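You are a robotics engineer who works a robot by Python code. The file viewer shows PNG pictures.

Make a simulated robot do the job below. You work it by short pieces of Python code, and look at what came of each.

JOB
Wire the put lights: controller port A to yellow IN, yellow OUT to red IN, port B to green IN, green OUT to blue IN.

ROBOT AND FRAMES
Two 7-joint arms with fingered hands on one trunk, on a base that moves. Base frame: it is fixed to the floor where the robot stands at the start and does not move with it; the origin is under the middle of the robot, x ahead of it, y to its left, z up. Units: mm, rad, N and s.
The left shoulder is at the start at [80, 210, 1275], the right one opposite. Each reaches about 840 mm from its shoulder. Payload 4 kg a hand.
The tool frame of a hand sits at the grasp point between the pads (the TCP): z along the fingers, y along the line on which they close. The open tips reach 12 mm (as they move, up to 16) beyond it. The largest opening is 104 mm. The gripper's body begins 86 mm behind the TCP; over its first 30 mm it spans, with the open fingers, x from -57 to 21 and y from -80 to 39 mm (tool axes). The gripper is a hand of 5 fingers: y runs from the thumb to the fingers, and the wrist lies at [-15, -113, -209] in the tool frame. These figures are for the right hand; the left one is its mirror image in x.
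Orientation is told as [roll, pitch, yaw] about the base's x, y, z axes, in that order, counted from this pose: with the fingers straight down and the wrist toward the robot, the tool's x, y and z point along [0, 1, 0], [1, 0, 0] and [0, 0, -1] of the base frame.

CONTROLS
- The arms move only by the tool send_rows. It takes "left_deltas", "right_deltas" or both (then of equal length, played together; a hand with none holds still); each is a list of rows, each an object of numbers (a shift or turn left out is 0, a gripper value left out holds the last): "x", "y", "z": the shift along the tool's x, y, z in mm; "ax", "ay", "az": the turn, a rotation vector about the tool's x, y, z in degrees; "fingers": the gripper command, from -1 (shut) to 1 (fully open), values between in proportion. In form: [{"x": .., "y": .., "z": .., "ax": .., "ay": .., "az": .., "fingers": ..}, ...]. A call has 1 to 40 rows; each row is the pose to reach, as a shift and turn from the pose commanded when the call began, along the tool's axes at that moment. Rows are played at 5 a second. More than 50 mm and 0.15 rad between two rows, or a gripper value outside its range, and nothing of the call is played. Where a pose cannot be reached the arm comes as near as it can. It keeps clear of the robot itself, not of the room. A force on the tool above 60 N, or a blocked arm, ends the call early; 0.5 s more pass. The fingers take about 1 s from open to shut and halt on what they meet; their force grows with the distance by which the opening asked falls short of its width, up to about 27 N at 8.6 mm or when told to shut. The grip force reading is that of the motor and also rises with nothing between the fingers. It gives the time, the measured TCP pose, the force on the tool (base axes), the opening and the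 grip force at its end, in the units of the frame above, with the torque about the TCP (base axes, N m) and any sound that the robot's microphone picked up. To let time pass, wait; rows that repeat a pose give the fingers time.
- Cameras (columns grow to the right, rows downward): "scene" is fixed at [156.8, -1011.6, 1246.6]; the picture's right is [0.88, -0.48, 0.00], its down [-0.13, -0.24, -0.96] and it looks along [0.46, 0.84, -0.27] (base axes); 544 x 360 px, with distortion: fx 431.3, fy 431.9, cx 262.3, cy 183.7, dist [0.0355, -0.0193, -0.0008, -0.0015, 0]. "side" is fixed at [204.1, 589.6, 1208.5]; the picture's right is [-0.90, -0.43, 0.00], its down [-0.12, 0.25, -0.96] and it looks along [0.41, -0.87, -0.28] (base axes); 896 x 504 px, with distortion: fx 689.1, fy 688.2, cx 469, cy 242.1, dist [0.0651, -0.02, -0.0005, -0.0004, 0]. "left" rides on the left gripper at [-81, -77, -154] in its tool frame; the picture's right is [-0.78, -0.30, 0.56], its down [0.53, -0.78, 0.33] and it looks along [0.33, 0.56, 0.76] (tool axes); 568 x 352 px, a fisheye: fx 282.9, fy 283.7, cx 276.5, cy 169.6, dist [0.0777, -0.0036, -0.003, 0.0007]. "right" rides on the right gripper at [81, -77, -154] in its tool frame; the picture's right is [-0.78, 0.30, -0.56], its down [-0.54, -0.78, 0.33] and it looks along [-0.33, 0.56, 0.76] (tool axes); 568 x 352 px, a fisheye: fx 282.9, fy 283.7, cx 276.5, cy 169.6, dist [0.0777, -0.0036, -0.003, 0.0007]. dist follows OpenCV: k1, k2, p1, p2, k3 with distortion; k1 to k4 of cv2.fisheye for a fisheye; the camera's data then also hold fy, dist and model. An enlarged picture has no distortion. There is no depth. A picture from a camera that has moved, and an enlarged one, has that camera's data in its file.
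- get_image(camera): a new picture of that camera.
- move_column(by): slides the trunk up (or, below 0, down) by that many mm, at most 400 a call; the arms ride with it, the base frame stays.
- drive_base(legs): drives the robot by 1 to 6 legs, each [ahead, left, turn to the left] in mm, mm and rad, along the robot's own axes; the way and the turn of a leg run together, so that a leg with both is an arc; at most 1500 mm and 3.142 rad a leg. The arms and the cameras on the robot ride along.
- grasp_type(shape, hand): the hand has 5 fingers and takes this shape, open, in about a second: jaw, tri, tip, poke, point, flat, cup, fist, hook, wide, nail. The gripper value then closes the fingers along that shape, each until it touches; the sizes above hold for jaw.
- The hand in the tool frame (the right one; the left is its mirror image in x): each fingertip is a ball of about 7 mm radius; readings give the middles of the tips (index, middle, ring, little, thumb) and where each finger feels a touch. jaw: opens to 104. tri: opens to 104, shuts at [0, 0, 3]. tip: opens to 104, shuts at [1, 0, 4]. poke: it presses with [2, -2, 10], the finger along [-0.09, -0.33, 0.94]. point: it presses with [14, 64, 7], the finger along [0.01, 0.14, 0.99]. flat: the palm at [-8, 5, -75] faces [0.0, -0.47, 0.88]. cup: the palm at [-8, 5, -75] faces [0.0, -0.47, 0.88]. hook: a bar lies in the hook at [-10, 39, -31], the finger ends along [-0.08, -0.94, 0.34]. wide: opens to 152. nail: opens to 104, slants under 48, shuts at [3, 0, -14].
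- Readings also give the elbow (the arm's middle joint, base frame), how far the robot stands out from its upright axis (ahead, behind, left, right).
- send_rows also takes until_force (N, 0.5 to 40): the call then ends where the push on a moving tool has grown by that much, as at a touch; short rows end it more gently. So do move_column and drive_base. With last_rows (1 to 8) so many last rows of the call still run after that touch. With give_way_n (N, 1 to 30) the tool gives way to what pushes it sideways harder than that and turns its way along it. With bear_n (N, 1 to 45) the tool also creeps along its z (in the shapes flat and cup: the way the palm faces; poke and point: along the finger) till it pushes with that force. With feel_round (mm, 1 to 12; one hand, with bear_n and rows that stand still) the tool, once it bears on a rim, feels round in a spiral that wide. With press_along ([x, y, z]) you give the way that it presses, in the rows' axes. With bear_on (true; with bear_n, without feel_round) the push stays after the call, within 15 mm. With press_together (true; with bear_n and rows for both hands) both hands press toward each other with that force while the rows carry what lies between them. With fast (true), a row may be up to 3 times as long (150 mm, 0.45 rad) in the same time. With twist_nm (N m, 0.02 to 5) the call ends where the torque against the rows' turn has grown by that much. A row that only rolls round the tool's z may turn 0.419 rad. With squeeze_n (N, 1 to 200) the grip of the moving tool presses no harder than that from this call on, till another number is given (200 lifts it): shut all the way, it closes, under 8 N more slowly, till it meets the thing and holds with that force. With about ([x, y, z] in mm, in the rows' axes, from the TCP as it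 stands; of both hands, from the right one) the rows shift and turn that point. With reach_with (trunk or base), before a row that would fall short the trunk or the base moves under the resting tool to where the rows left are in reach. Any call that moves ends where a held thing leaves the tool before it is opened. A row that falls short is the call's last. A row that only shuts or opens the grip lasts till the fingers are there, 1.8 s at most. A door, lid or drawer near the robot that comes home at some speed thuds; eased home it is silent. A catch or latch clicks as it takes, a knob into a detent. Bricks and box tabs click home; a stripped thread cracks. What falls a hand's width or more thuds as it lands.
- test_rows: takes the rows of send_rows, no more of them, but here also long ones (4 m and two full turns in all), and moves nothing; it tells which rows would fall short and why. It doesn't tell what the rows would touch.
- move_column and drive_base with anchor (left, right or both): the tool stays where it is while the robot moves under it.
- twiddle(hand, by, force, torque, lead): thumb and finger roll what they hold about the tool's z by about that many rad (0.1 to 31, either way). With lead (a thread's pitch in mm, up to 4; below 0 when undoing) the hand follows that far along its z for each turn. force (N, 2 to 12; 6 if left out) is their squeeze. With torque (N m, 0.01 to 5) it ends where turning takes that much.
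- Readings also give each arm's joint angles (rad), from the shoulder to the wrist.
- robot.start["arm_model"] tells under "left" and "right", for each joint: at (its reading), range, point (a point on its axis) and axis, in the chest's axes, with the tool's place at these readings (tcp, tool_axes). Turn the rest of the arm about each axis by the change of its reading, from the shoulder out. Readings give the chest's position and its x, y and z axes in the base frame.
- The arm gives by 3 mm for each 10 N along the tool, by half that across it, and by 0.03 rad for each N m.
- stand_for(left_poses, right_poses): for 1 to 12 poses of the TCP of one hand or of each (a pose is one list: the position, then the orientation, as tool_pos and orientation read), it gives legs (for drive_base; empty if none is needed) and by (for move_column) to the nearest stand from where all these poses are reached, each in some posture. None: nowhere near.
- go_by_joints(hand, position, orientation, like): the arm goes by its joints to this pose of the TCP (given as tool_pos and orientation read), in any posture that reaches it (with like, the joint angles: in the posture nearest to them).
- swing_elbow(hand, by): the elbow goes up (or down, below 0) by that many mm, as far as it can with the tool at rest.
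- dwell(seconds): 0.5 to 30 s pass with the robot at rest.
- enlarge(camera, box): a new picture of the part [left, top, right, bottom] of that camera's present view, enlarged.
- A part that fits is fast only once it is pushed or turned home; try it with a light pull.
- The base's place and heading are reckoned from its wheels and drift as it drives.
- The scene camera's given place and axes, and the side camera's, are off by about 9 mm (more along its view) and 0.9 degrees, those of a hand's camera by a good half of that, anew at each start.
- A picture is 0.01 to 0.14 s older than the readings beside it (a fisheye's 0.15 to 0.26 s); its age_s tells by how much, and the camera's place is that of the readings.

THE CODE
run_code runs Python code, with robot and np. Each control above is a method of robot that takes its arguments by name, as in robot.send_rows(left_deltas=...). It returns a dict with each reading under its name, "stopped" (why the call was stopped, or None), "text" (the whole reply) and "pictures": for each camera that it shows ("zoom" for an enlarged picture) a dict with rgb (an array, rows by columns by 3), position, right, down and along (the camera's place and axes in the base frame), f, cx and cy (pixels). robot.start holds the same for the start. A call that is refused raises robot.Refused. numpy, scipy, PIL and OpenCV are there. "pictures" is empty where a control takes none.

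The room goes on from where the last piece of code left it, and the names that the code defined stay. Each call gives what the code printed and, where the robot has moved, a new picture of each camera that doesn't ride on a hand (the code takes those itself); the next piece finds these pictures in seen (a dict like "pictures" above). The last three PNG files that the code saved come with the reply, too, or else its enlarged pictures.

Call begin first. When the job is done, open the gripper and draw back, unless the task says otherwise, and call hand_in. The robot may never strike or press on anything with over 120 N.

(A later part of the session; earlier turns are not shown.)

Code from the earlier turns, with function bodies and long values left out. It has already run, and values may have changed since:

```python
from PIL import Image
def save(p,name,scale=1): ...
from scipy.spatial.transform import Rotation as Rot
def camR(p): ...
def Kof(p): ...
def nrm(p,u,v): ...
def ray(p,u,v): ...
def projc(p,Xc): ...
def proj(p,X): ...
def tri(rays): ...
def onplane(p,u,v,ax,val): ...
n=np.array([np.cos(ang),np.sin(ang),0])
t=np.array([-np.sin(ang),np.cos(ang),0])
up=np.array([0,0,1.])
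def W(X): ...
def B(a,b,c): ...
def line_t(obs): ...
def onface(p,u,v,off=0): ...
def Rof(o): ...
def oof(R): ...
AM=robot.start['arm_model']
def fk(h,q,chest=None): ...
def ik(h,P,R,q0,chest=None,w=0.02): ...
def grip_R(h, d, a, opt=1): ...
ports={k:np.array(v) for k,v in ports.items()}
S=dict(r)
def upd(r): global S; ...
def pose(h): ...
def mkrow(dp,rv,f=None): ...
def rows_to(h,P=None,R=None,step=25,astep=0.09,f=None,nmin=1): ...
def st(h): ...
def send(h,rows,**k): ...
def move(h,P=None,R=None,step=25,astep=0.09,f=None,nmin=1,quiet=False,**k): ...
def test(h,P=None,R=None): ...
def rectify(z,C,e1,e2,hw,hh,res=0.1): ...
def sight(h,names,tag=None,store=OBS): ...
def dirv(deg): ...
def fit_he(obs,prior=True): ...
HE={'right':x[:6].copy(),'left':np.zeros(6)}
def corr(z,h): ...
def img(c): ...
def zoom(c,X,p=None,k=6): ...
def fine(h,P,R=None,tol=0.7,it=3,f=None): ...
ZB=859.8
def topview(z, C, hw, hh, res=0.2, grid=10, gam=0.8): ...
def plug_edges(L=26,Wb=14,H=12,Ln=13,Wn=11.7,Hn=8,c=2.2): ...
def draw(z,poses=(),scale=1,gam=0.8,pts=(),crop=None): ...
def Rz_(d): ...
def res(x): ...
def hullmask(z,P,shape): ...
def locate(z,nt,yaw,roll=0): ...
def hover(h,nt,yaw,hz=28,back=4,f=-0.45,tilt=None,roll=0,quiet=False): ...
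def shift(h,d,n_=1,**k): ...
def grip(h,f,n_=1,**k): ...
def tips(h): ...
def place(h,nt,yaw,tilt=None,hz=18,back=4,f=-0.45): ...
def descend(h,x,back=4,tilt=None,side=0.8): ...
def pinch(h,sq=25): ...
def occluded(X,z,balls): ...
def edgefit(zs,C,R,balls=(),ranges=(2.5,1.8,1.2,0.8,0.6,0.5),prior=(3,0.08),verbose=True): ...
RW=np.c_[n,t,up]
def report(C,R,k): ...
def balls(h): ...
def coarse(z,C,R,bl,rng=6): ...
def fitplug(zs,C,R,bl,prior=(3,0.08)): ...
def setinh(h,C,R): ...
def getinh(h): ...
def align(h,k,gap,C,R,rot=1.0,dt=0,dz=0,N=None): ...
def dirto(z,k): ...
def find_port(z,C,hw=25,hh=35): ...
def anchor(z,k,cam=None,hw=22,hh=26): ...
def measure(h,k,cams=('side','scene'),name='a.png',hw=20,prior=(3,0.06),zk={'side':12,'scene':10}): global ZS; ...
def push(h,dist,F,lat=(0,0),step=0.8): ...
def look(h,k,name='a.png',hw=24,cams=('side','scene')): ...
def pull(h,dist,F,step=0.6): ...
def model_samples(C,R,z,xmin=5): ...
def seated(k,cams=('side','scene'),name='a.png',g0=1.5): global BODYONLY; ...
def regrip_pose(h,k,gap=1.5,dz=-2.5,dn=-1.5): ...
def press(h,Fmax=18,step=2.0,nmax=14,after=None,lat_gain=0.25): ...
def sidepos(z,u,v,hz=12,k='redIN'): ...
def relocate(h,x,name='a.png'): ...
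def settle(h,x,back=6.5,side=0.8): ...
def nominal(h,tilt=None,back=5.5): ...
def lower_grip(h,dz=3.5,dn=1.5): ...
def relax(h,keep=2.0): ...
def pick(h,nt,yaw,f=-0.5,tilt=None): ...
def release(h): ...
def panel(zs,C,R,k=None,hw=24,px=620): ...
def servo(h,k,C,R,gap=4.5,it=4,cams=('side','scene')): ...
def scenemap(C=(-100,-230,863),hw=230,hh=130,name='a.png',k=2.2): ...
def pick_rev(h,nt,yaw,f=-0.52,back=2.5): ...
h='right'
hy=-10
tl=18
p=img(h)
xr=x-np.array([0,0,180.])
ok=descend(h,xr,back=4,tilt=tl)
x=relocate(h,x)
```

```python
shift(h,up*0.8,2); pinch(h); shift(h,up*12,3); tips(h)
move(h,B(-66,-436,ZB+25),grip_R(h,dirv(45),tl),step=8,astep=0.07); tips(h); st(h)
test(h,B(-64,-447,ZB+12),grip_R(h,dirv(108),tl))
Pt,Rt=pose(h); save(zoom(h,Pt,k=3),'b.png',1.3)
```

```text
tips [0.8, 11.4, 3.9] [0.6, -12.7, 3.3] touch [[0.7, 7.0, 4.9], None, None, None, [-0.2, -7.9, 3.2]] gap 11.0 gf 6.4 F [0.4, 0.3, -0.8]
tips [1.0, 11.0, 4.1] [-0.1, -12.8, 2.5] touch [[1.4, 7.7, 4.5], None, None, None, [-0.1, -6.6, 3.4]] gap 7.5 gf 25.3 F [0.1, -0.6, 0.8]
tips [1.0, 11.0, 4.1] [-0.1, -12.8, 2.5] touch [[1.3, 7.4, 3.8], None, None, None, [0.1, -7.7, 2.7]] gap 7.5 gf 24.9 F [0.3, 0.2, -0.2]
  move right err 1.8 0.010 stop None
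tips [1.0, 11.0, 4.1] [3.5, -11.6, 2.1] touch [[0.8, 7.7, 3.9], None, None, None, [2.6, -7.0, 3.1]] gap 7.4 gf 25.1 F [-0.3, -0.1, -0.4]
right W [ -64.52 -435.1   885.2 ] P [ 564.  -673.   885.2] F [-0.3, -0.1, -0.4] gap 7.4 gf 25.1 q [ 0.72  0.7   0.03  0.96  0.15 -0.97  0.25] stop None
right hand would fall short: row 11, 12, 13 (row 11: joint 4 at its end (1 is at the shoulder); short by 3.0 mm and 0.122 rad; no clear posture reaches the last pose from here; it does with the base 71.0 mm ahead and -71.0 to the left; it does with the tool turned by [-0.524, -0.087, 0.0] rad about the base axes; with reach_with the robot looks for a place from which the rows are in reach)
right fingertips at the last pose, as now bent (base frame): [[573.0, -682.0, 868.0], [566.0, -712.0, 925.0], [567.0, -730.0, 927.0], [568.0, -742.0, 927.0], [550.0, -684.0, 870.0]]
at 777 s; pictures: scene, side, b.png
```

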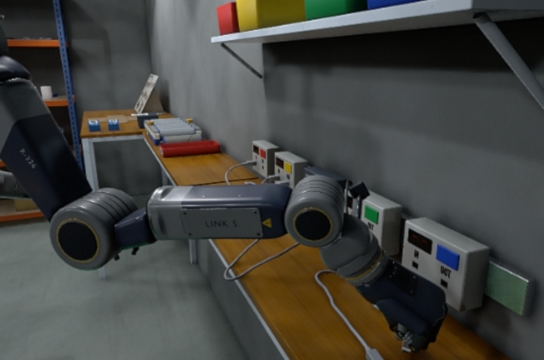

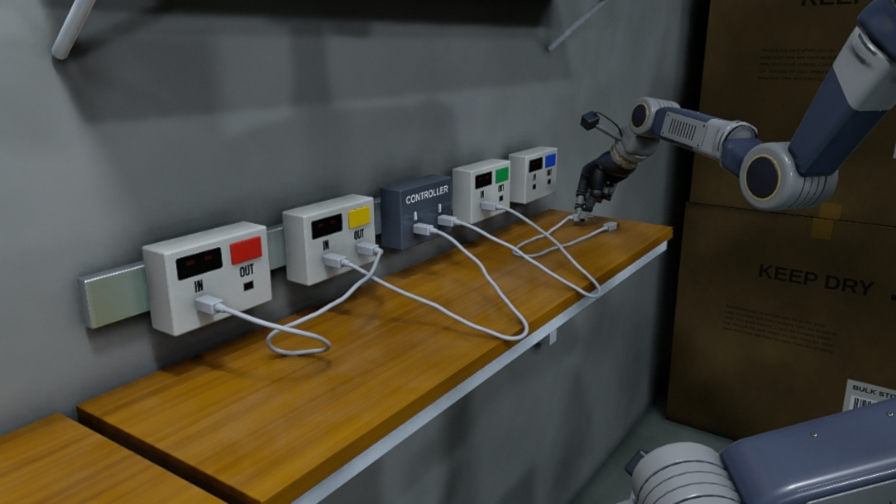

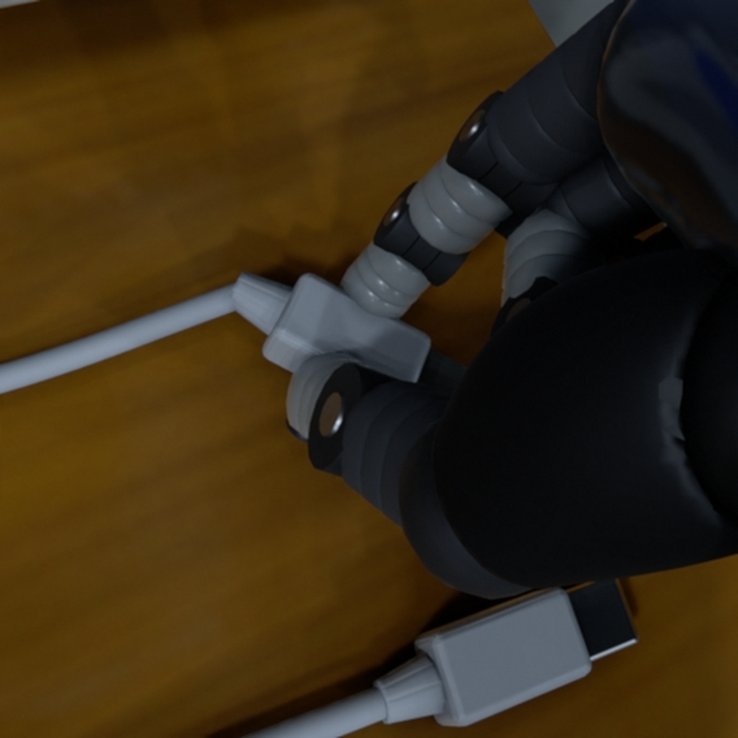

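```python
place(h,(-66,-443),88,tilt=tl,hz=12,back=2)
st(h)
x=relocate(h,np.array([-66,-445,-92.]))
p=img(h); save(p,'b.png',2)
zs=zoom('side',B(-80,-400,870),k=6); save(zs,'c.png',1.2)
```

```text
tips [1.0, 11.0, 4.1] [0.4, -12.3, 3.2] touch [[0.9, 8.7, 3.8], None, None, None, [0.7, -6.7, 2.7]] gap 6.7 gf 24.3 F [-0.5, -0.2, 0.6]
  move right err 4.9 0.000 stop stopped in row 6 (right hand): the force on the tool changed by as much as was asked; the commanded pose now lies on the row's line, as far along as the tool got
down [ -65.66 -445.46  873.7 ]
right W [ -66.34 -444.25  908.3 ] P [ 560.9 -681.8  908.3] F [-0.6, -0.5, 0.6] gap 30.3 gf 0.0 q [ 0.86  1.07  0.04  0.42  0.63 -1.19 -0.76] stop None
plug [ -63.63 -440.19  -88.48] score 1.16 in tool [-8.85  2.56 41.78]
at 786 s; pictures: scene, side, a.png, b.png, c.png
```

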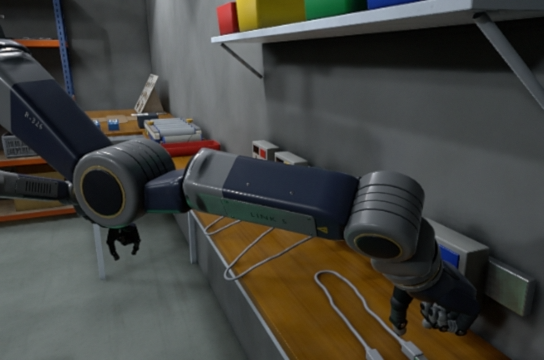

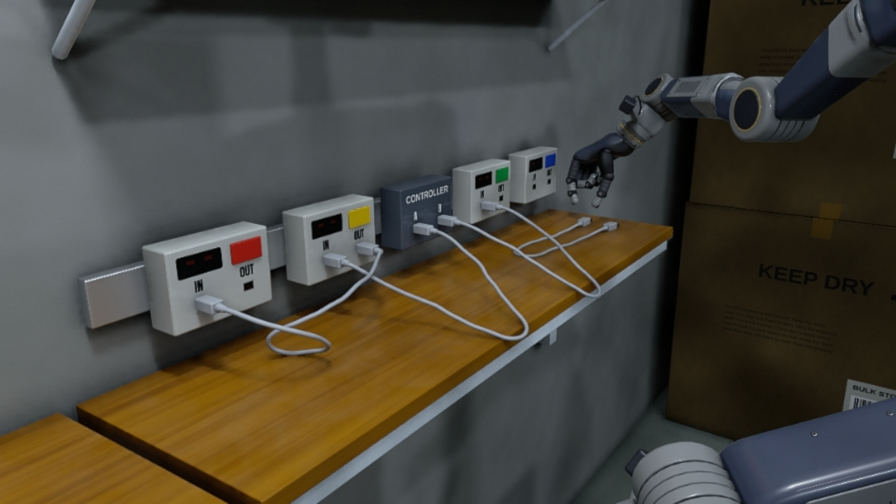

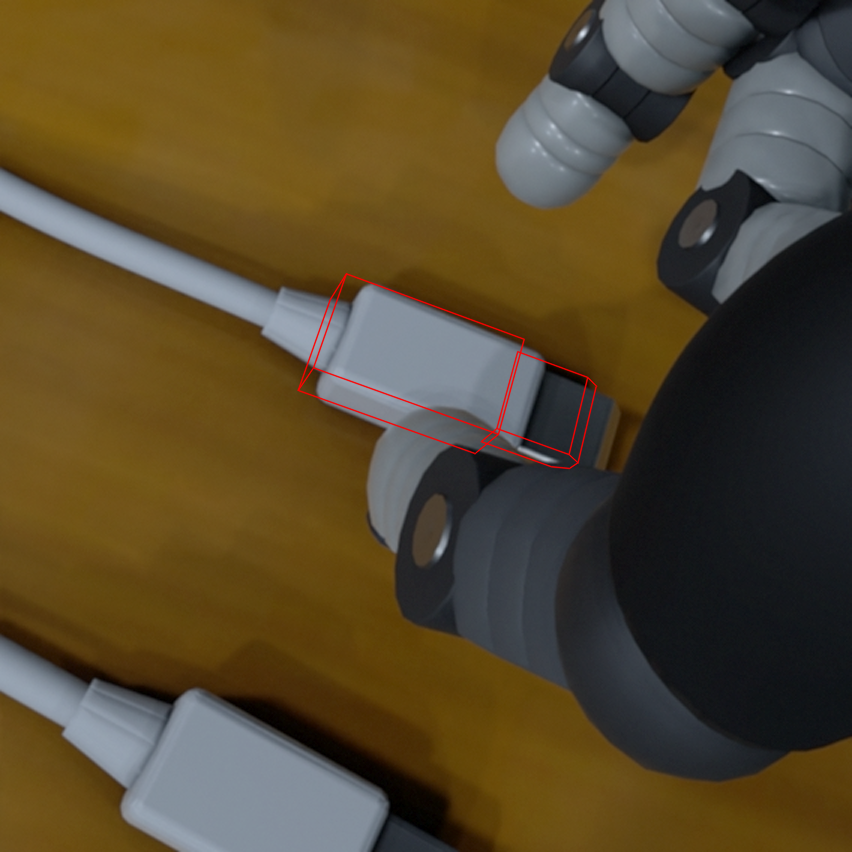

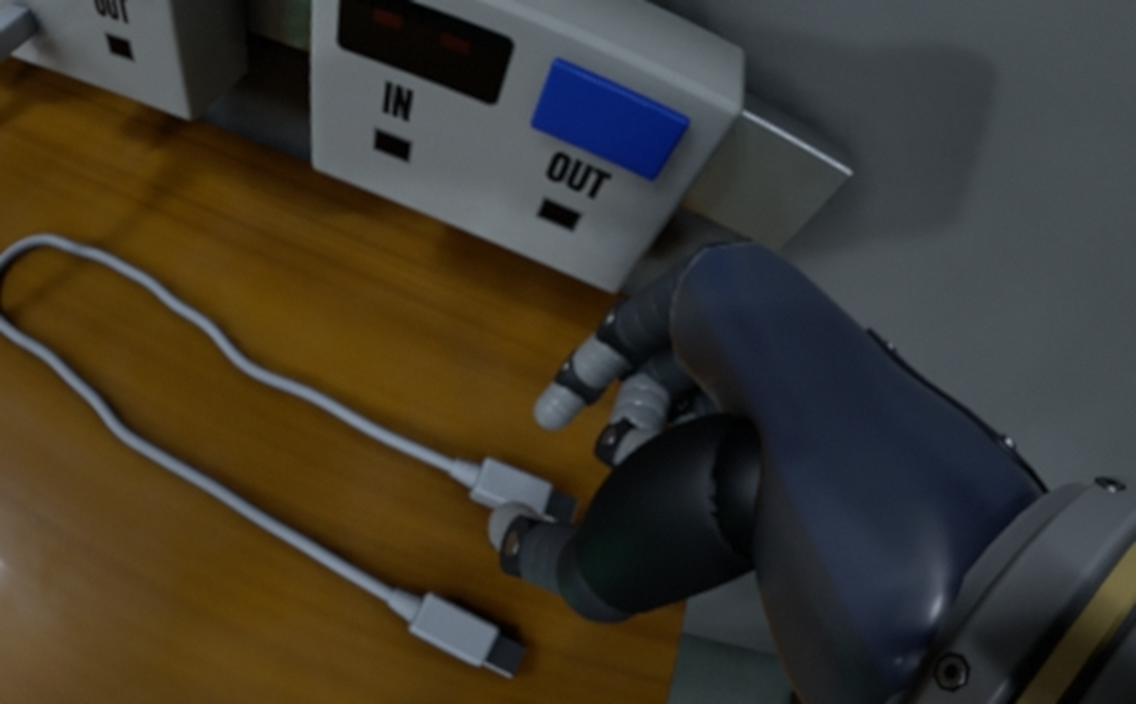

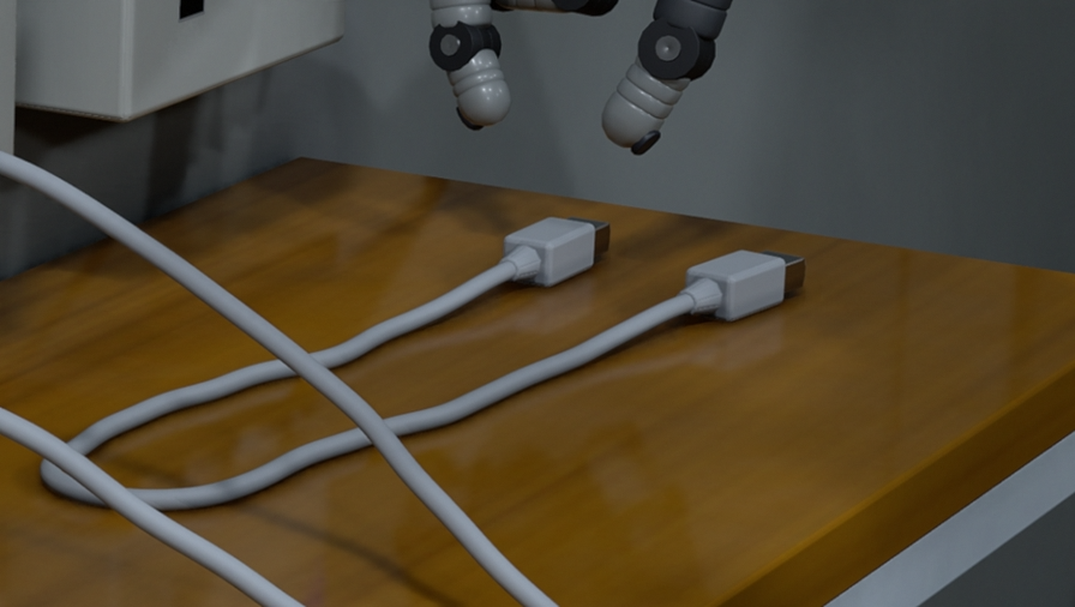

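```python
move(h,B(-150,-430,960),grip_R(h,dirv(70),25),step=15,astep=0.07)
move(h,B(-290,-380,1000),grip_R(h,dirv(40),35),step=20,astep=0.07); st(h)
print(S['text'])
p=img(h); save(p,'a.png',2)
print(n,t,B(0,0,0)); print(pose('left'))
```

```text
move right err 1.8 0.011 stop None
  move right err 2.2 0.008 stop None
right W [-291.72 -380.48  998.7 ] P [ 346.8 -586.8  998.7] F [-0.5, 0.1, 0.2] gap 30.3 gf 0.1 q [ 0.95  0.17  0.28  2.01  0.58 -1.54  0.16] stop None
t: 789.9
left_tool_pos: [347.0, 188.9, 701.3]
left_orientation: [0.004, 0.001, 0.197]
left_ft_force: [0.0, 0.0, -0.2]
left_ft_torque: [0.0, 0.0, 0.02]
left_finger_gap: 34.9
left_finger_force: 0.0
left_shape: tip
left_fingertips: [[-0.5, 24.8, 4.4], [9.2, -3.8, -47.5], [25.1, -6.4, -55.2], [35.9, -8.4, -60.5], [0.3, -25.6, 2.7]]
left_joint angles: [0.361, -0.332, 0.052, 1.546, 0.253, -0.592, -0.375]
left_elbow: [-30.0, 63.2, 995.8]
right_tool_pos: [346.8, -586.8, 998.7]
right_orientation: [0.616, -0.005, -1.011]
right_ft_force: [-0.5, 0.1, 0.2]
right_ft_torque: [0.02, 0.0, 0.01]
right_finger_gap: 30.3
right_finger_force: 0.1
right_shape: tip
right_fingertips: [[-0.1, 21.2, 3.5], [-8.4, -4.3, -46.6], [-26.0, -5.7, -54.5], [-35.7, -7.9, -62.7], [-0.3, -22.4, 2.3]]
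right_joint angles: [0.946, 0.168, 0.283, 2.009, 0.581, -1.543, 0.159]
right_elbow: [100.5, -336.0, 974.1]
right joints allow a turn about the tool's z of: [0.873, -3.491]
trunk travel left (down, up): [-648.0, 192.0]
robot x, y, heading: [-2.0, -103.7, 0.0]
stands out: [400.0, 270.0, 358.0, 559.0]
chest position: [-1.7, -104.1, 1273.6]
chest axes: [[1.0, 0.0004, -0.0008], [-0.0004, 1.0, 0.0002], [0.0008, -0.0002, 1.0]]
[ 0.99 -0.14  0.  ] [0.14 0.99 0.  ] [ 689.4 -251.4    0. ]
(array([347. , 188.9, 701.3]), array([[-0.2 ,  0.98, -0.  ],
       [ 0.98,  0.2 ,  0.  ],
       [ 0.  , -0.  , -1.  ]]))
at 790 s; pictures: scene, side, a.png
```

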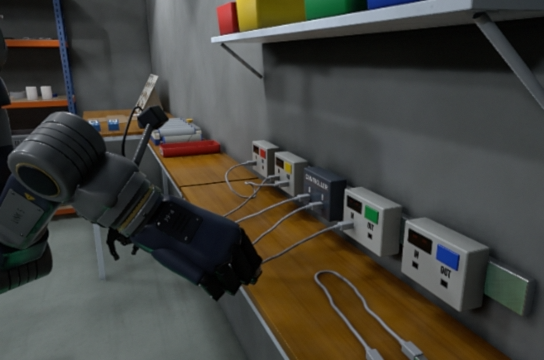

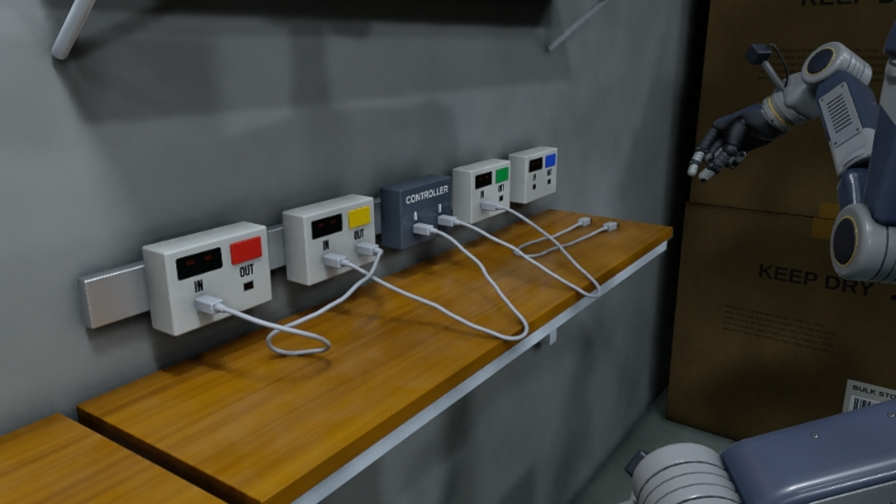

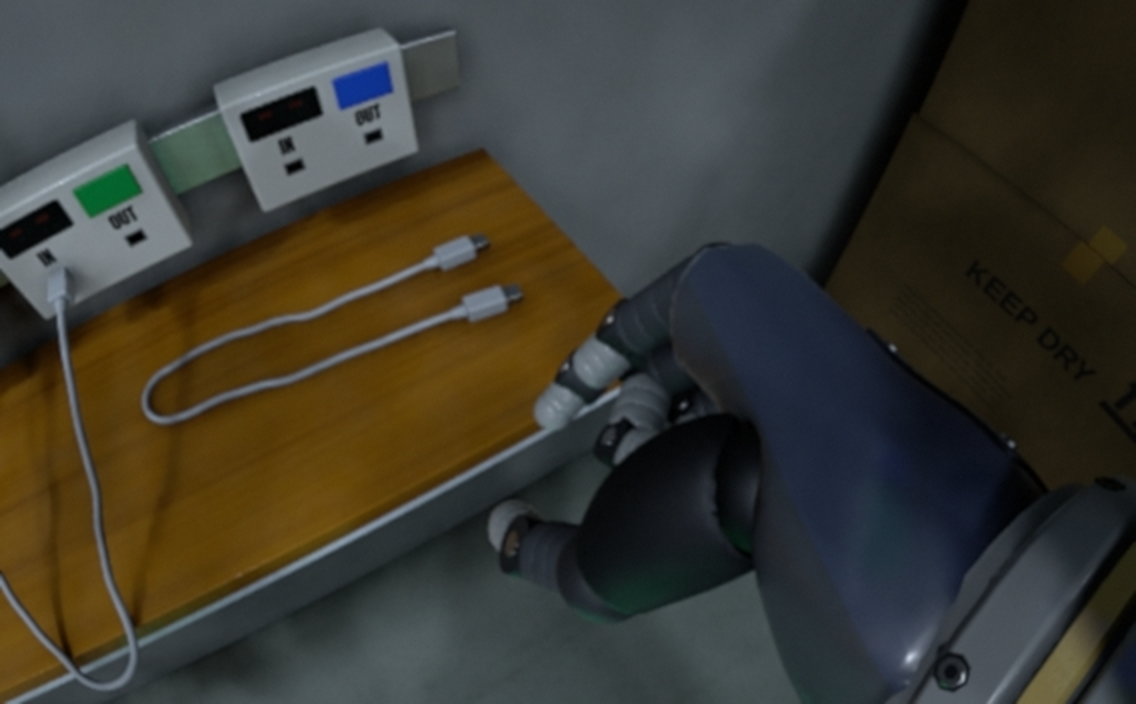

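```python
L='left'
PS=[(B(-124,-432,872),grip_R(L,dirv(-100),35)),(B(-64,-438,872),grip_R(L,dirv(-89),35)),(B(-100,-330,960),grip_R(L,dirv(-45),35)),(B(-15,-238,948),grip_R(L,dirv(0),35)),(B(-15,-358,948),grip_R(L,dirv(0),35)),(B(-80,-358,1000),grip_R(L,dirv(0),35))]
print(np.array(AM[L]['range']).round(2).tolist())
for bx in(-140,-90,-40):
  for by in(-650,-720,-790,-860):
    q0=np.array([-0.6,-0.3,0.2,1.5,-0.4,-1.0,-0.0]); out=[]
    for P,R in PS:
        q,e_,m,pts=ik(L,P,R,q0,chest=[bx,by,1274]); q0=q; out.append((round(e_,1),round(m,2)))
    print(bx,by,out)
print(q0)
```

```text
[[-1.87, 1.87], [-1.15, 2.16], [-2.57, 2.57], [0.03, 2.57], [-2.86, 2.86], [-2.01, 2.01], [-3.0, 3.0]]
-140 -650 [(np.float64(0.0), np.float64(0.58)), (np.float64(0.1), np.float64(0.22)), (np.float64(0.0), np.float64(1.08)), (np.float64(0.2), np.float64(0.07)), (np.float64(11.4), np.float64(0.0)), (np.float64(0.0), np.float64(0.67))]
-140 -720 [(np.float64(0.0), np.float64(0.61)), (np.float64(0.0), np.float64(0.33)), (np.float64(0.0), np.float64(1.05)), (np.float64(0.0), np.float64(0.3)), (np.float64(0.1), np.float64(0.12)), (np.float64(0.0), np.float64(0.88))]
-140 -790 [(np.float64(0.0), np.float64(0.56)), (np.float64(0.0), np.float64(0.31)), (np.float64(0.0), np.float64(1.05)), (np.float64(0.0), np.float64(0.36)), (np.float64(0.0), np.float64(0.41)), (np.float64(0.0), np.float64(0.97))]
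-140 -860 [(np.float64(0.0), np.float64(0.42)), (np.float64(0.1), np.float64(0.14)), (np.float64(0.0), np.float64(1.08)), (np.float64(0.0), np.float64(0.3)), (np.float64(0.0), np.float64(0.52)), (np.float64(0.0), np.float64(1.04))]
-90 -650 [(np.float64(0.0), np.float64(0.91)), (np.float64(0.0), np.float64(0.7)), (np.float64(0.0), np.float64(0.98)), (np.float64(0.0), np.float64(0.66)), (np.float64(0.0), np.float64(0.39)), (np.float64(0.0), np.float64(0.79))]
-90 -720 [(np.float64(0.0), np.float64(0.94)), (np.float64(0.0), np.float64(0.76)), (np.float64(0.0), np.float64(0.95)), (np.float64(0.0), np.float64(0.76)), (np.float64(0.0), np.float64(0.66)), (np.float64(0.0), np.float64(0.87))]
-90 -790 [(np.float64(0.0), np.float64(0.9)), (np.float64(0.0), np.float64(0.75)), (np.float64(0.0), np.float64(0.96)), (np.float64(0.0), np.float64(0.8)), (np.float64(0.0), np.float64(0.81)), (np.float64(0.0), np.float64(0.95))]
-90 -860 [(np.float64(0.0), np.float64(0.8)), (np.float64(0.0), np.float64(0.66)), (np.float64(0.0), np.float64(0.98)), (np.float64(0.0), np.float64(0.76)), (np.float64(0.0), np.float64(0.89)), (np.float64(0.0), np.float64(1.01))]
-40 -650 [(np.float64(0.0), np.float64(1.13)), (np.float64(0.0), np.float64(1.0)), (np.float64(0.0), np.float64(0.9)), (np.float64(0.0), np.float64(0.98)), (np.float64(0.0), np.float64(0.77)), (np.float64(0.0), np.float64(0.74))]
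-40 -720 [(np.float64(0.0), np.float64(1.05)), (np.float64(0.0), np.float64(1.05)), (np.float64(0.0), np.float64(0.88)), (np.float64(0.0), np.float64(1.06)), (np.float64(0.0), np.float64(0.91)), (np.float64(0.0), np.float64(0.79))]
-40 -790 [(np.float64(0.0), np.float64(0.96)), (np.float64(0.0), np.float64(1.04)), (np.float64(0.0), np.float64(0.89)), (np.float64(0.0), np.float64(1.09)), (np.float64(0.0), np.float64(1.0)), (np.float64(0.0), np.float64(0.87))]
-40 -860 [(np.float64(0.0), np.float64(0.87)), (np.float64(0.0), np.float64(0.97)), (np.float64(0.0), np.float64(0.89)), (np.float64(0.0), np.float64(1.07)), (np.float64(0.0), np.float64(1.07)), (np.float64(0.0), np.float64(0.96))]
[-0.86  0.82  1.19  1.58 -1.08 -1.04  1.23]
at 790 s; pictures: none, as the robot has not moved
```

```python
sp=seen['side'] if 'side' in seen else robot.start['pictures']['side']
for uv in[(668,420),(780,445)]:
    o,d=ray(sp,*uv); print(o+d*(-o[2]/d[2]))
def ori(yaw): 
    return Rot.from_euler('z',yaw).as_matrix()@np.array([[0,1,0],[1,0,0],[0,0,-1.]]).T
move('right',np.array([320,-104-290,960.]),ori(-0.2),step=25,astep=0.08,f=-0.6); st('right')
move('left',np.array([350,-104+260,960.]),ori(0.2),step=25,astep=0.08,f=-0.5); st('left')
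print(S['stands out'],S['left_elbow'],S['right_elbow'])
save(img('right'),'a.png',1.6); save(img('left'),'b.png',1.6)
```

```text
[  492.65 -1543.69     0.  ]
[  157.83 -1548.11     0.  ]
  move right err 2.6 0.004 stop None
right W [-343.75 -195.17  959.2 ] P [ 321.5 -396.   959.2] F [0.6, 0.8, -0.1] gap 18.5 gf 0.0 q [ 0.58 -0.24 -0.05  2.39  0.18 -1.54 -0.28] stop None
  move left err 1.2 0.007 stop None
left W [-394.11  354.63  959.2 ] P [349.4 155.4 959.2] F [0.9, 0.4, -0.7] gap 26.5 gf 0.1 q [ 0.34 -0.18 -0.08  2.36  0.03 -1.52 -0.07] stop None
[399.0, 270.0, 324.0, 359.0] [4.8, 84.4, 981.4] [0.7, -268.5, 985.1]
at 796 s; pictures: scene, side, a.png, b.png
```

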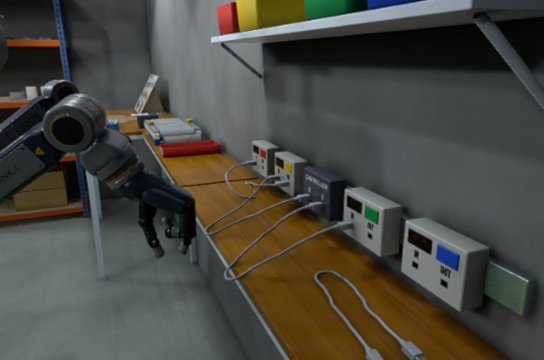

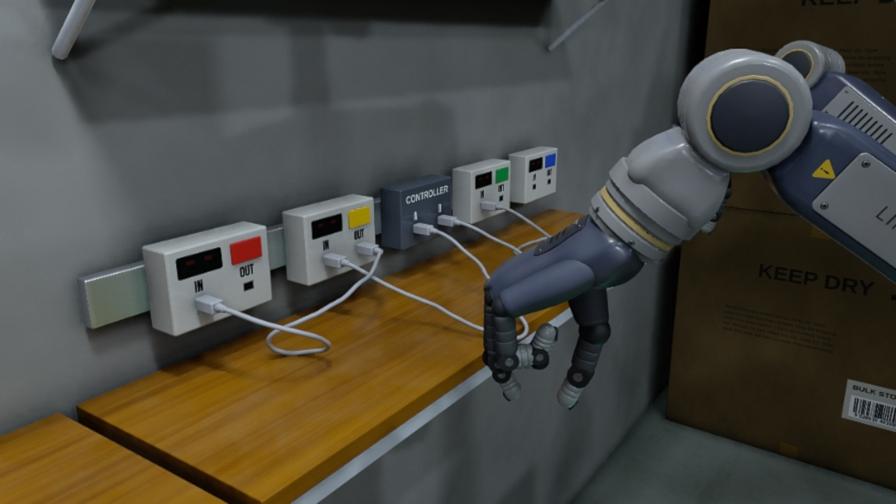

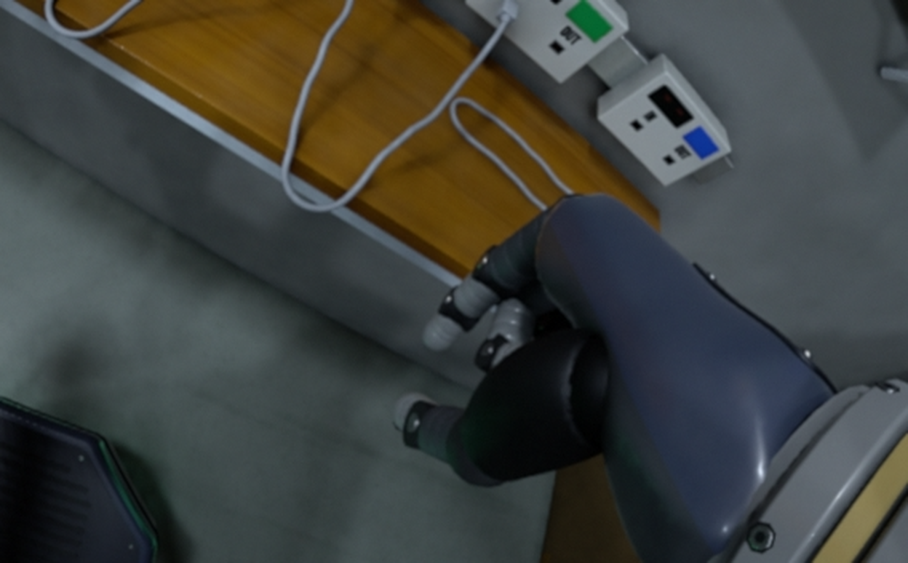

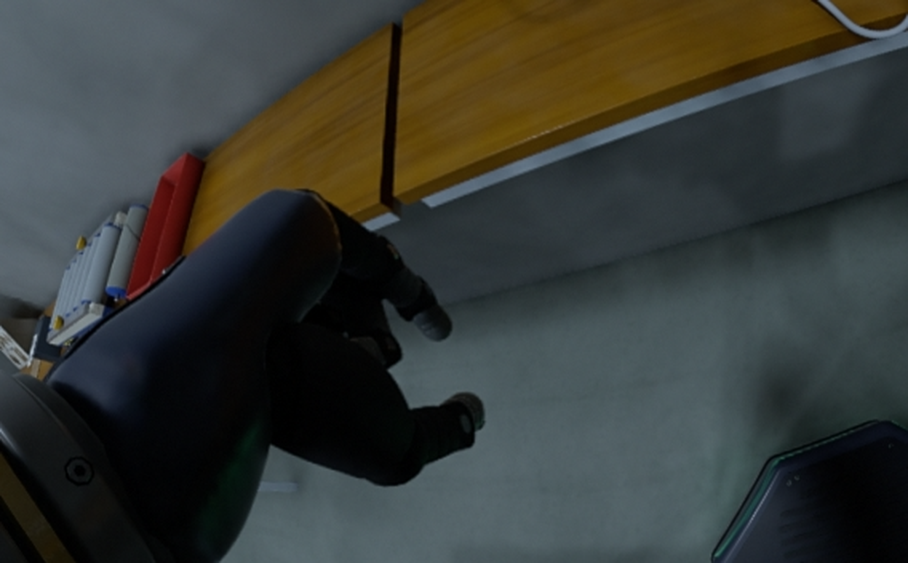

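```python
move('right',np.array([310,-104-400,960.]),ori(-1.35),step=25,astep=0.09); st('right')
p=img('right'); 
im=rectify(p,np.array([0,-800,0.]),np.array([0,-1.,0]),np.array([-1.,0,0]),700,600,2.0)
Image.fromarray((255*(im/255.)**0.6).astype(np.uint8)).save('a.png'); save(p,'b.png',1.8)
```

```text
move right err 1.7 0.004 stop None
right W [-340.03 -305.36  959.9 ] P [ 309.6 -505.6  959.9] F [0.2, 0.3, -0.5] gap 18.5 gf 0.1 q [ 0.57  0.01 -0.16  2.21 -0.51 -1.77  0.72] stop None
at 799 s; pictures: scene, side, a.png, b.png
```

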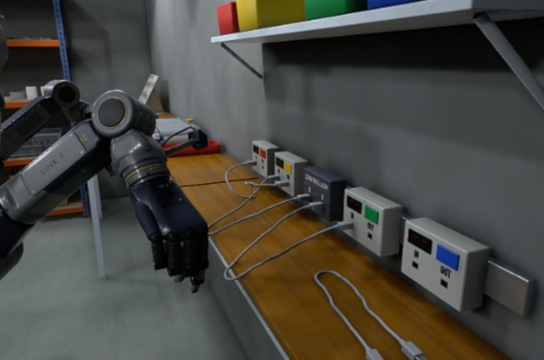

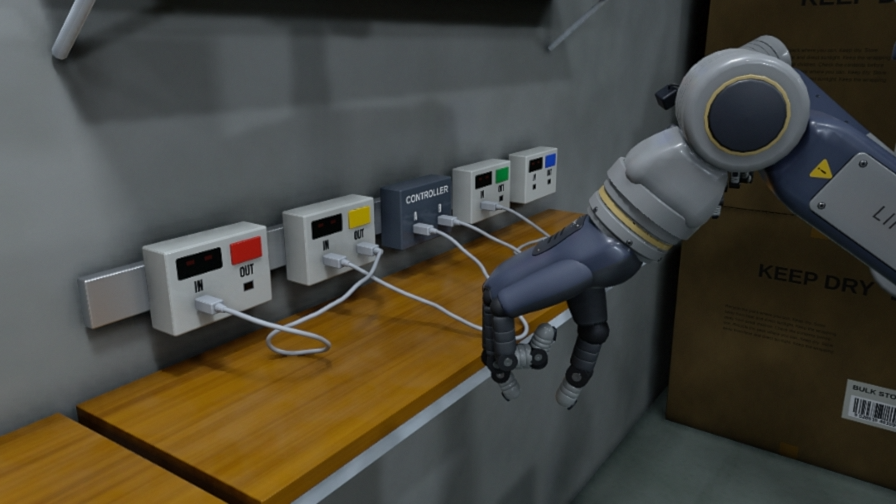

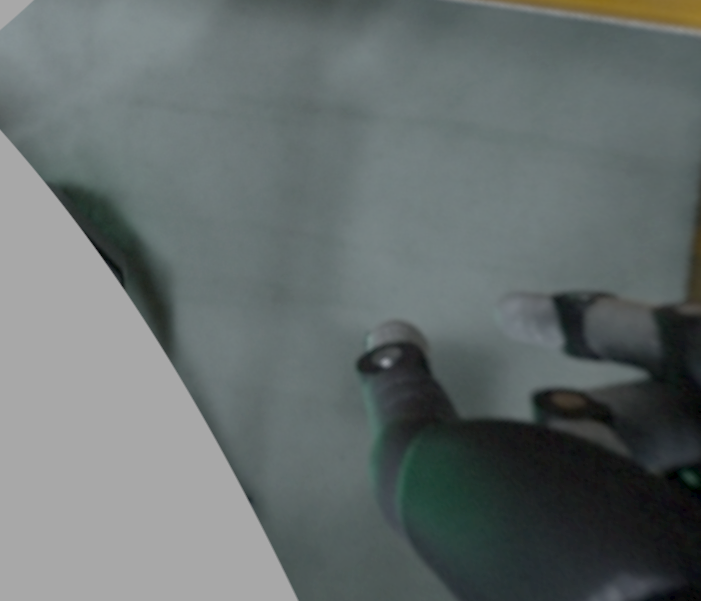

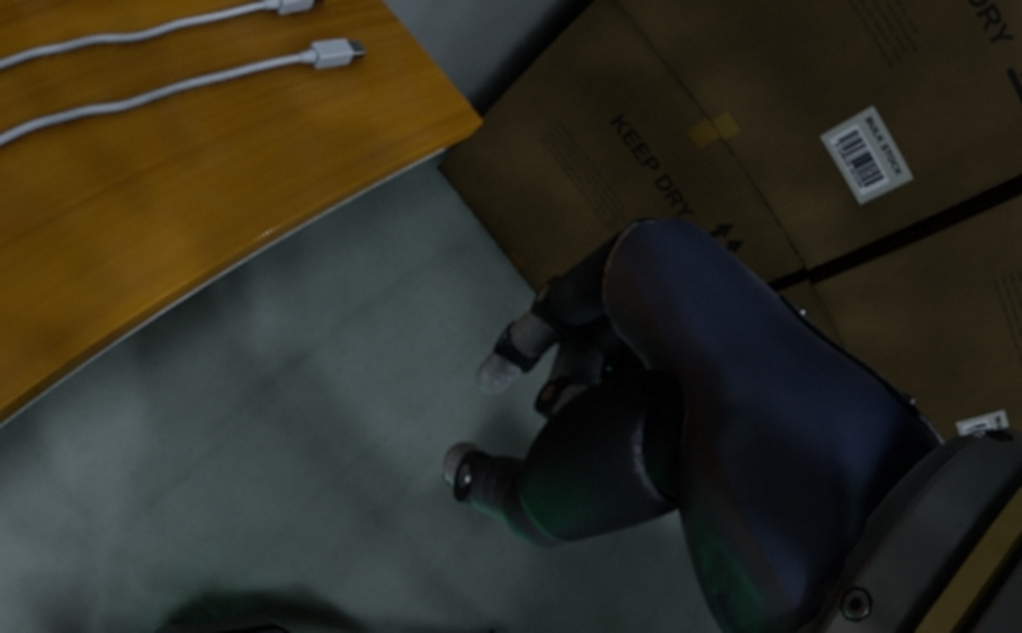

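```python
move('right',np.array([320,-104-290,960.]),ori(-0.2),step=25,astep=0.09)
upd(robot.drive_base(legs=[[-58,-656,0]])); print(S['robot x, y, heading'],S['stopped'])
bx,by,_=S['robot x, y, heading']
move('right',np.array([bx+340,by-290,705.]),ori(-0.2),step=25); st('right'); st('left')
```

```text
move right err 2.0 0.007 stop None
[-65.9, -751.2, -0.005] None
  move right err 2.3 0.006 stop None
right W [-297.71 -839.24  705.8 ] P [  276.  -1040.1   705.8] F [0.4, -0.2, 0.8] gap 18.5 gf 0.0 q [ 0.4  -0.36  0.03  1.57  0.28 -0.6  -0.41] stop None
left W [-361.95 -294.04  959.9 ] P [ 289.5 -491.3  959.9] F [-0.1, -0.5, -0.2] gap 26.5 gf 0.1 q [ 0.34 -0.18 -0.08  2.35  0.03 -1.52 -0.07] stop None
at 809 s; pictures: scene, side
```

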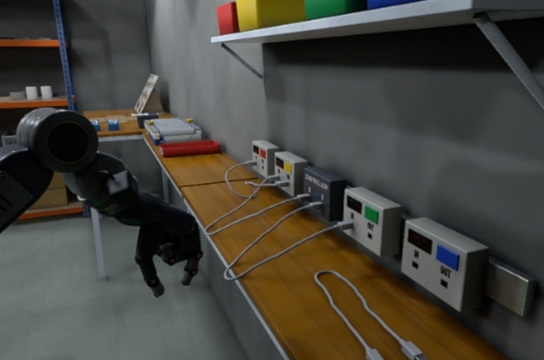

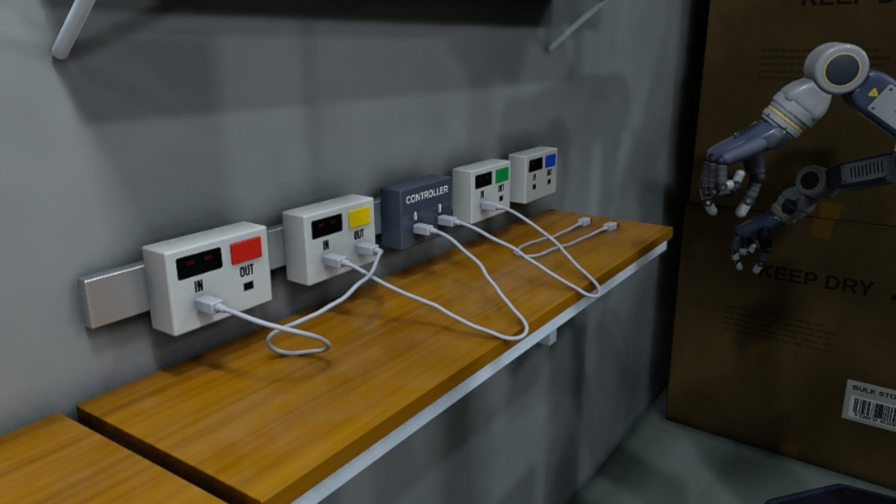

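```python
print(HE)
h='left'
ports['bOUT']=ports['bIN']-t*60
ports_old={k_:v.copy() for k_,v in ports.items()}
OBL=[]
for i,(nn,tt,zz,yw,tl) in enumerate([(-200,-340,1000,-40,20),(-140,-330,1000,0,35),(-150,-330,1010,-20,60),(-90,-345,965,0,35),(-130,-380,960,-30,35),(-140,-400,940,-65,35),(-140,-400,930,-95,35)]):
    move(h,B(nn,tt,zz),grip_R(h,dirv(yw),tl),step=22,astep=0.08,f=-0.5); upd(robot.dwell(seconds=0.5))
    sight(h,['gOUT','bIN','bOUT'],tag=i,store=OBL)
    if i==3: save(img(h),'b.png',1.8)
st(h); save(img(h),'a.png',1.8)
xx,names,res,sd=fit_he(OBL); print(xx[:6],sd[:6]); print(res.round(1).tolist())
for j,k_ in enumerate(names): print(k_,W(xx[6+3*j:9+3*j]),sd[6+3*j:9+3*j])
```

```text
{'right': array([ 2.11, -1.3 ,  6.9 ,  0.01,  0.  , -0.01]), 'left': array([0., 0., 0., 0., 0., 0.])}
  move left err 2.1 0.001 stop None
   gOUT sc 0.99 [246.76 305.51] [13.26  9.21]
   bIN sc 0.98 [227.32 313.24] [13.36  9.25]
   bOUT sc 0.98 [223.32 315.91] [13.38  9.25]
  move left err 0.9 0.003 stop None
   gOUT sc 0.99 [252.2  278.49] [13.07  9.06]
   bIN sc 0.99 [232.29 247.32] [13.21  9.12]
   bOUT sc 0.99 [218.04 232.74] [13.26  9.14]
  move left err 1.0 0.004 stop None
   gOUT sc 0.99 [260.01 270.78] [13.23  9.15]
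   bIN sc 0.99 [244.15 254.28] [13.32  9.19]
   bOUT sc 0.98 [236.82 250.2 ] [13.36  9.21]
  move left err 1.4 0.006 stop None
   gOUT sc 0.97 [250.46 267.09] [13.28  9.3 ]
   bIN sc 0.98 [232.2  236.17] [13.36  9.25]
   bOUT sc 0.98 [215.21 220.32] [13.44  9.27]
  move left err 2.0 0.006 stop None
   gOUT sc 0.99 [256.09 287.15] [13.26  9.19]
   bIN sc 0.98 [229.97 289.39] [13.39  9.28]
   bOUT sc 0.98 [224.5  280.37] [13.4   9.26]
  move left err 1.5 0.007 stop None
   gOUT sc 0.99 [264.92 309.61] [13.29  9.23]
   bIN sc 0.98 [239.27 307.68] [13.41  9.3 ]
   bOUT sc 0.98 [227.22 309.08] [13.44  9.31]
  move left err 1.1 0.003 stop None
   gOUT sc 0.98 [252.34 317.75] [13.31  9.24]
   bIN sc 0.97 [240.42 327.22] [13.43  9.32]
   bOUT sc 0.97 [241.16 321.18] [13.45  9.32]
left W [-140.08 -399.02  931.2 ] P [ 494.3 -626.6  931.2] F [0.0, 0.7, 0.6] gap 26.5 gf 0.1 q [ 0.34  0.47 -0.24  1.37  0.81 -1.32 -0.1 ] stop None
[-0.46 -2.07  7.03  0.   -0.   -0.01] [1.24 1.26 1.11 0.   0.   0.  ]
[[0.2, 0.5], [-0.2, 0.2], [-0.5, -0.0], [-0.2, -0.6], [0.2, -0.3], [0.4, 0.0], [-0.0, -0.0], [-0.1, 0.0], [-0.2, -0.1], [0.2, 0.6], [0.0, 0.7], [0.0, 0.9], [0.1, -0.3], [-0.0, -0.3], [-0.1, -0.3], [-0.6, -0.2], [-0.4, -0.3], [-0.3, -0.4], [0.3, -0.0], [0.5, 0.2], [0.6, 0.3]]
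bIN [  -3.89 -348.36  944.28] [1.42 0.73 1.25]
bOUT [  -4.22 -407.55  944.85] [1.56 0.79 1.36]
gOUT [  -3.63 -229.16  943.56] [1.36 1.15 1.17]
at 827 s; pictures: scene, side, b.png, a.png
```

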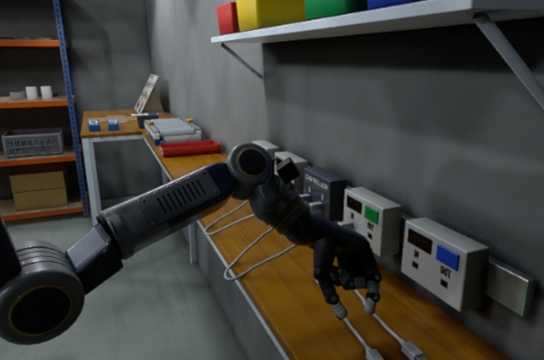

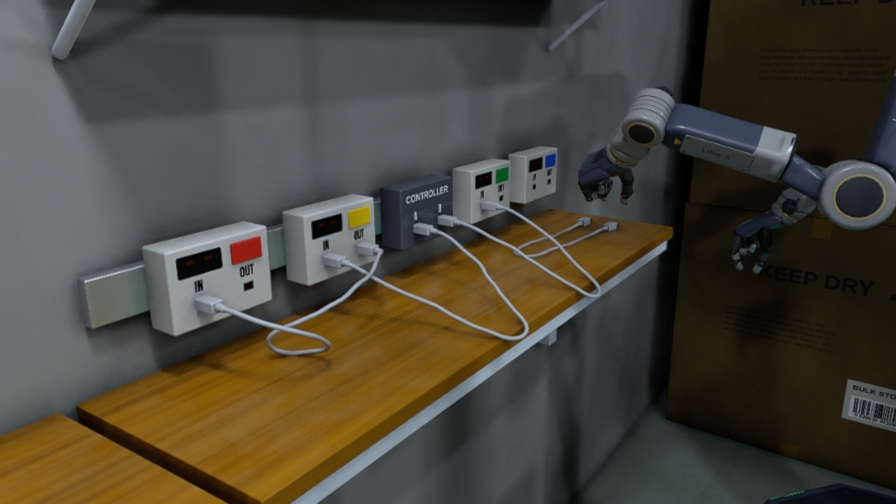

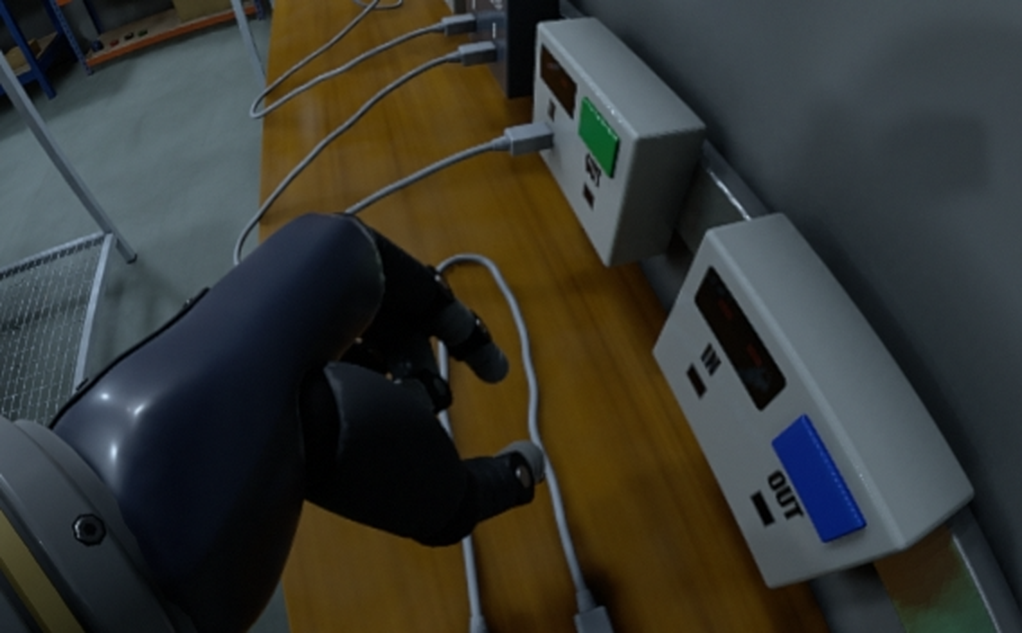

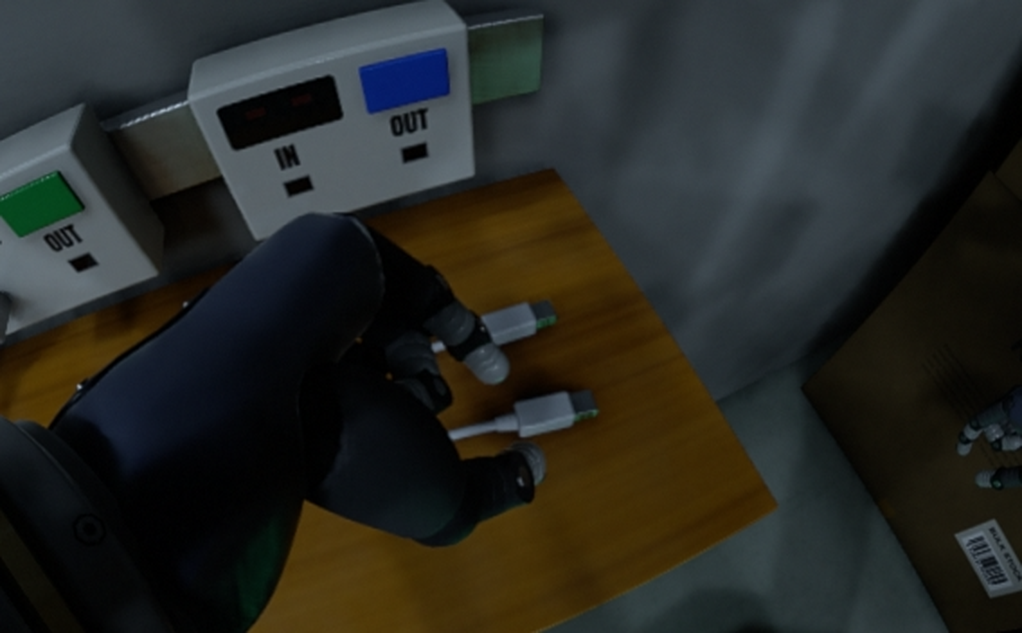

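```python
HE['left']=xx[:6].copy()
dP=np.mean([xx[6+3*names.index(k_):9+3*names.index(k_)]-ports_old[k_] for k_ in('gOUT','bIN')],0); print(RW.T@dP)
for k_ in ports: ports[k_]=ports_old[k_]+dP
for j,k_ in enumerate(names): ports[k_]=xx[6+3*j:9+3*j].copy()
ZB0=ZB; ZB=ZB0+1.2
x=hover(h,(-128,-428),-100,f=-0.5,tilt=35); st(h)
Pt,Rt=pose(h); print(np.array(S['left_fingertips']))
```

```text
[-3.64  9.84  1.71]
plug [-123.71 -428.99  -98.17] score 1.10
left W [-125.92 -413.26  900.6 ] P [ 506.3 -642.7  900.6] F [-0.2, -0.1, 0.6] gap 26.5 gf 0.1 q [ 0.29  0.53 -0.25  1.19  0.87 -1.26 -0.23] stop None
[[  0.3  20.7   4.3]
 [  9.2  -3.8 -47.5]
 [ 25.1  -6.4 -55.2]
 [ 35.9  -8.  -62.2]
 [ -0.1 -21.2   2.4]]
at 828 s; pictures: scene, side, a.png
```

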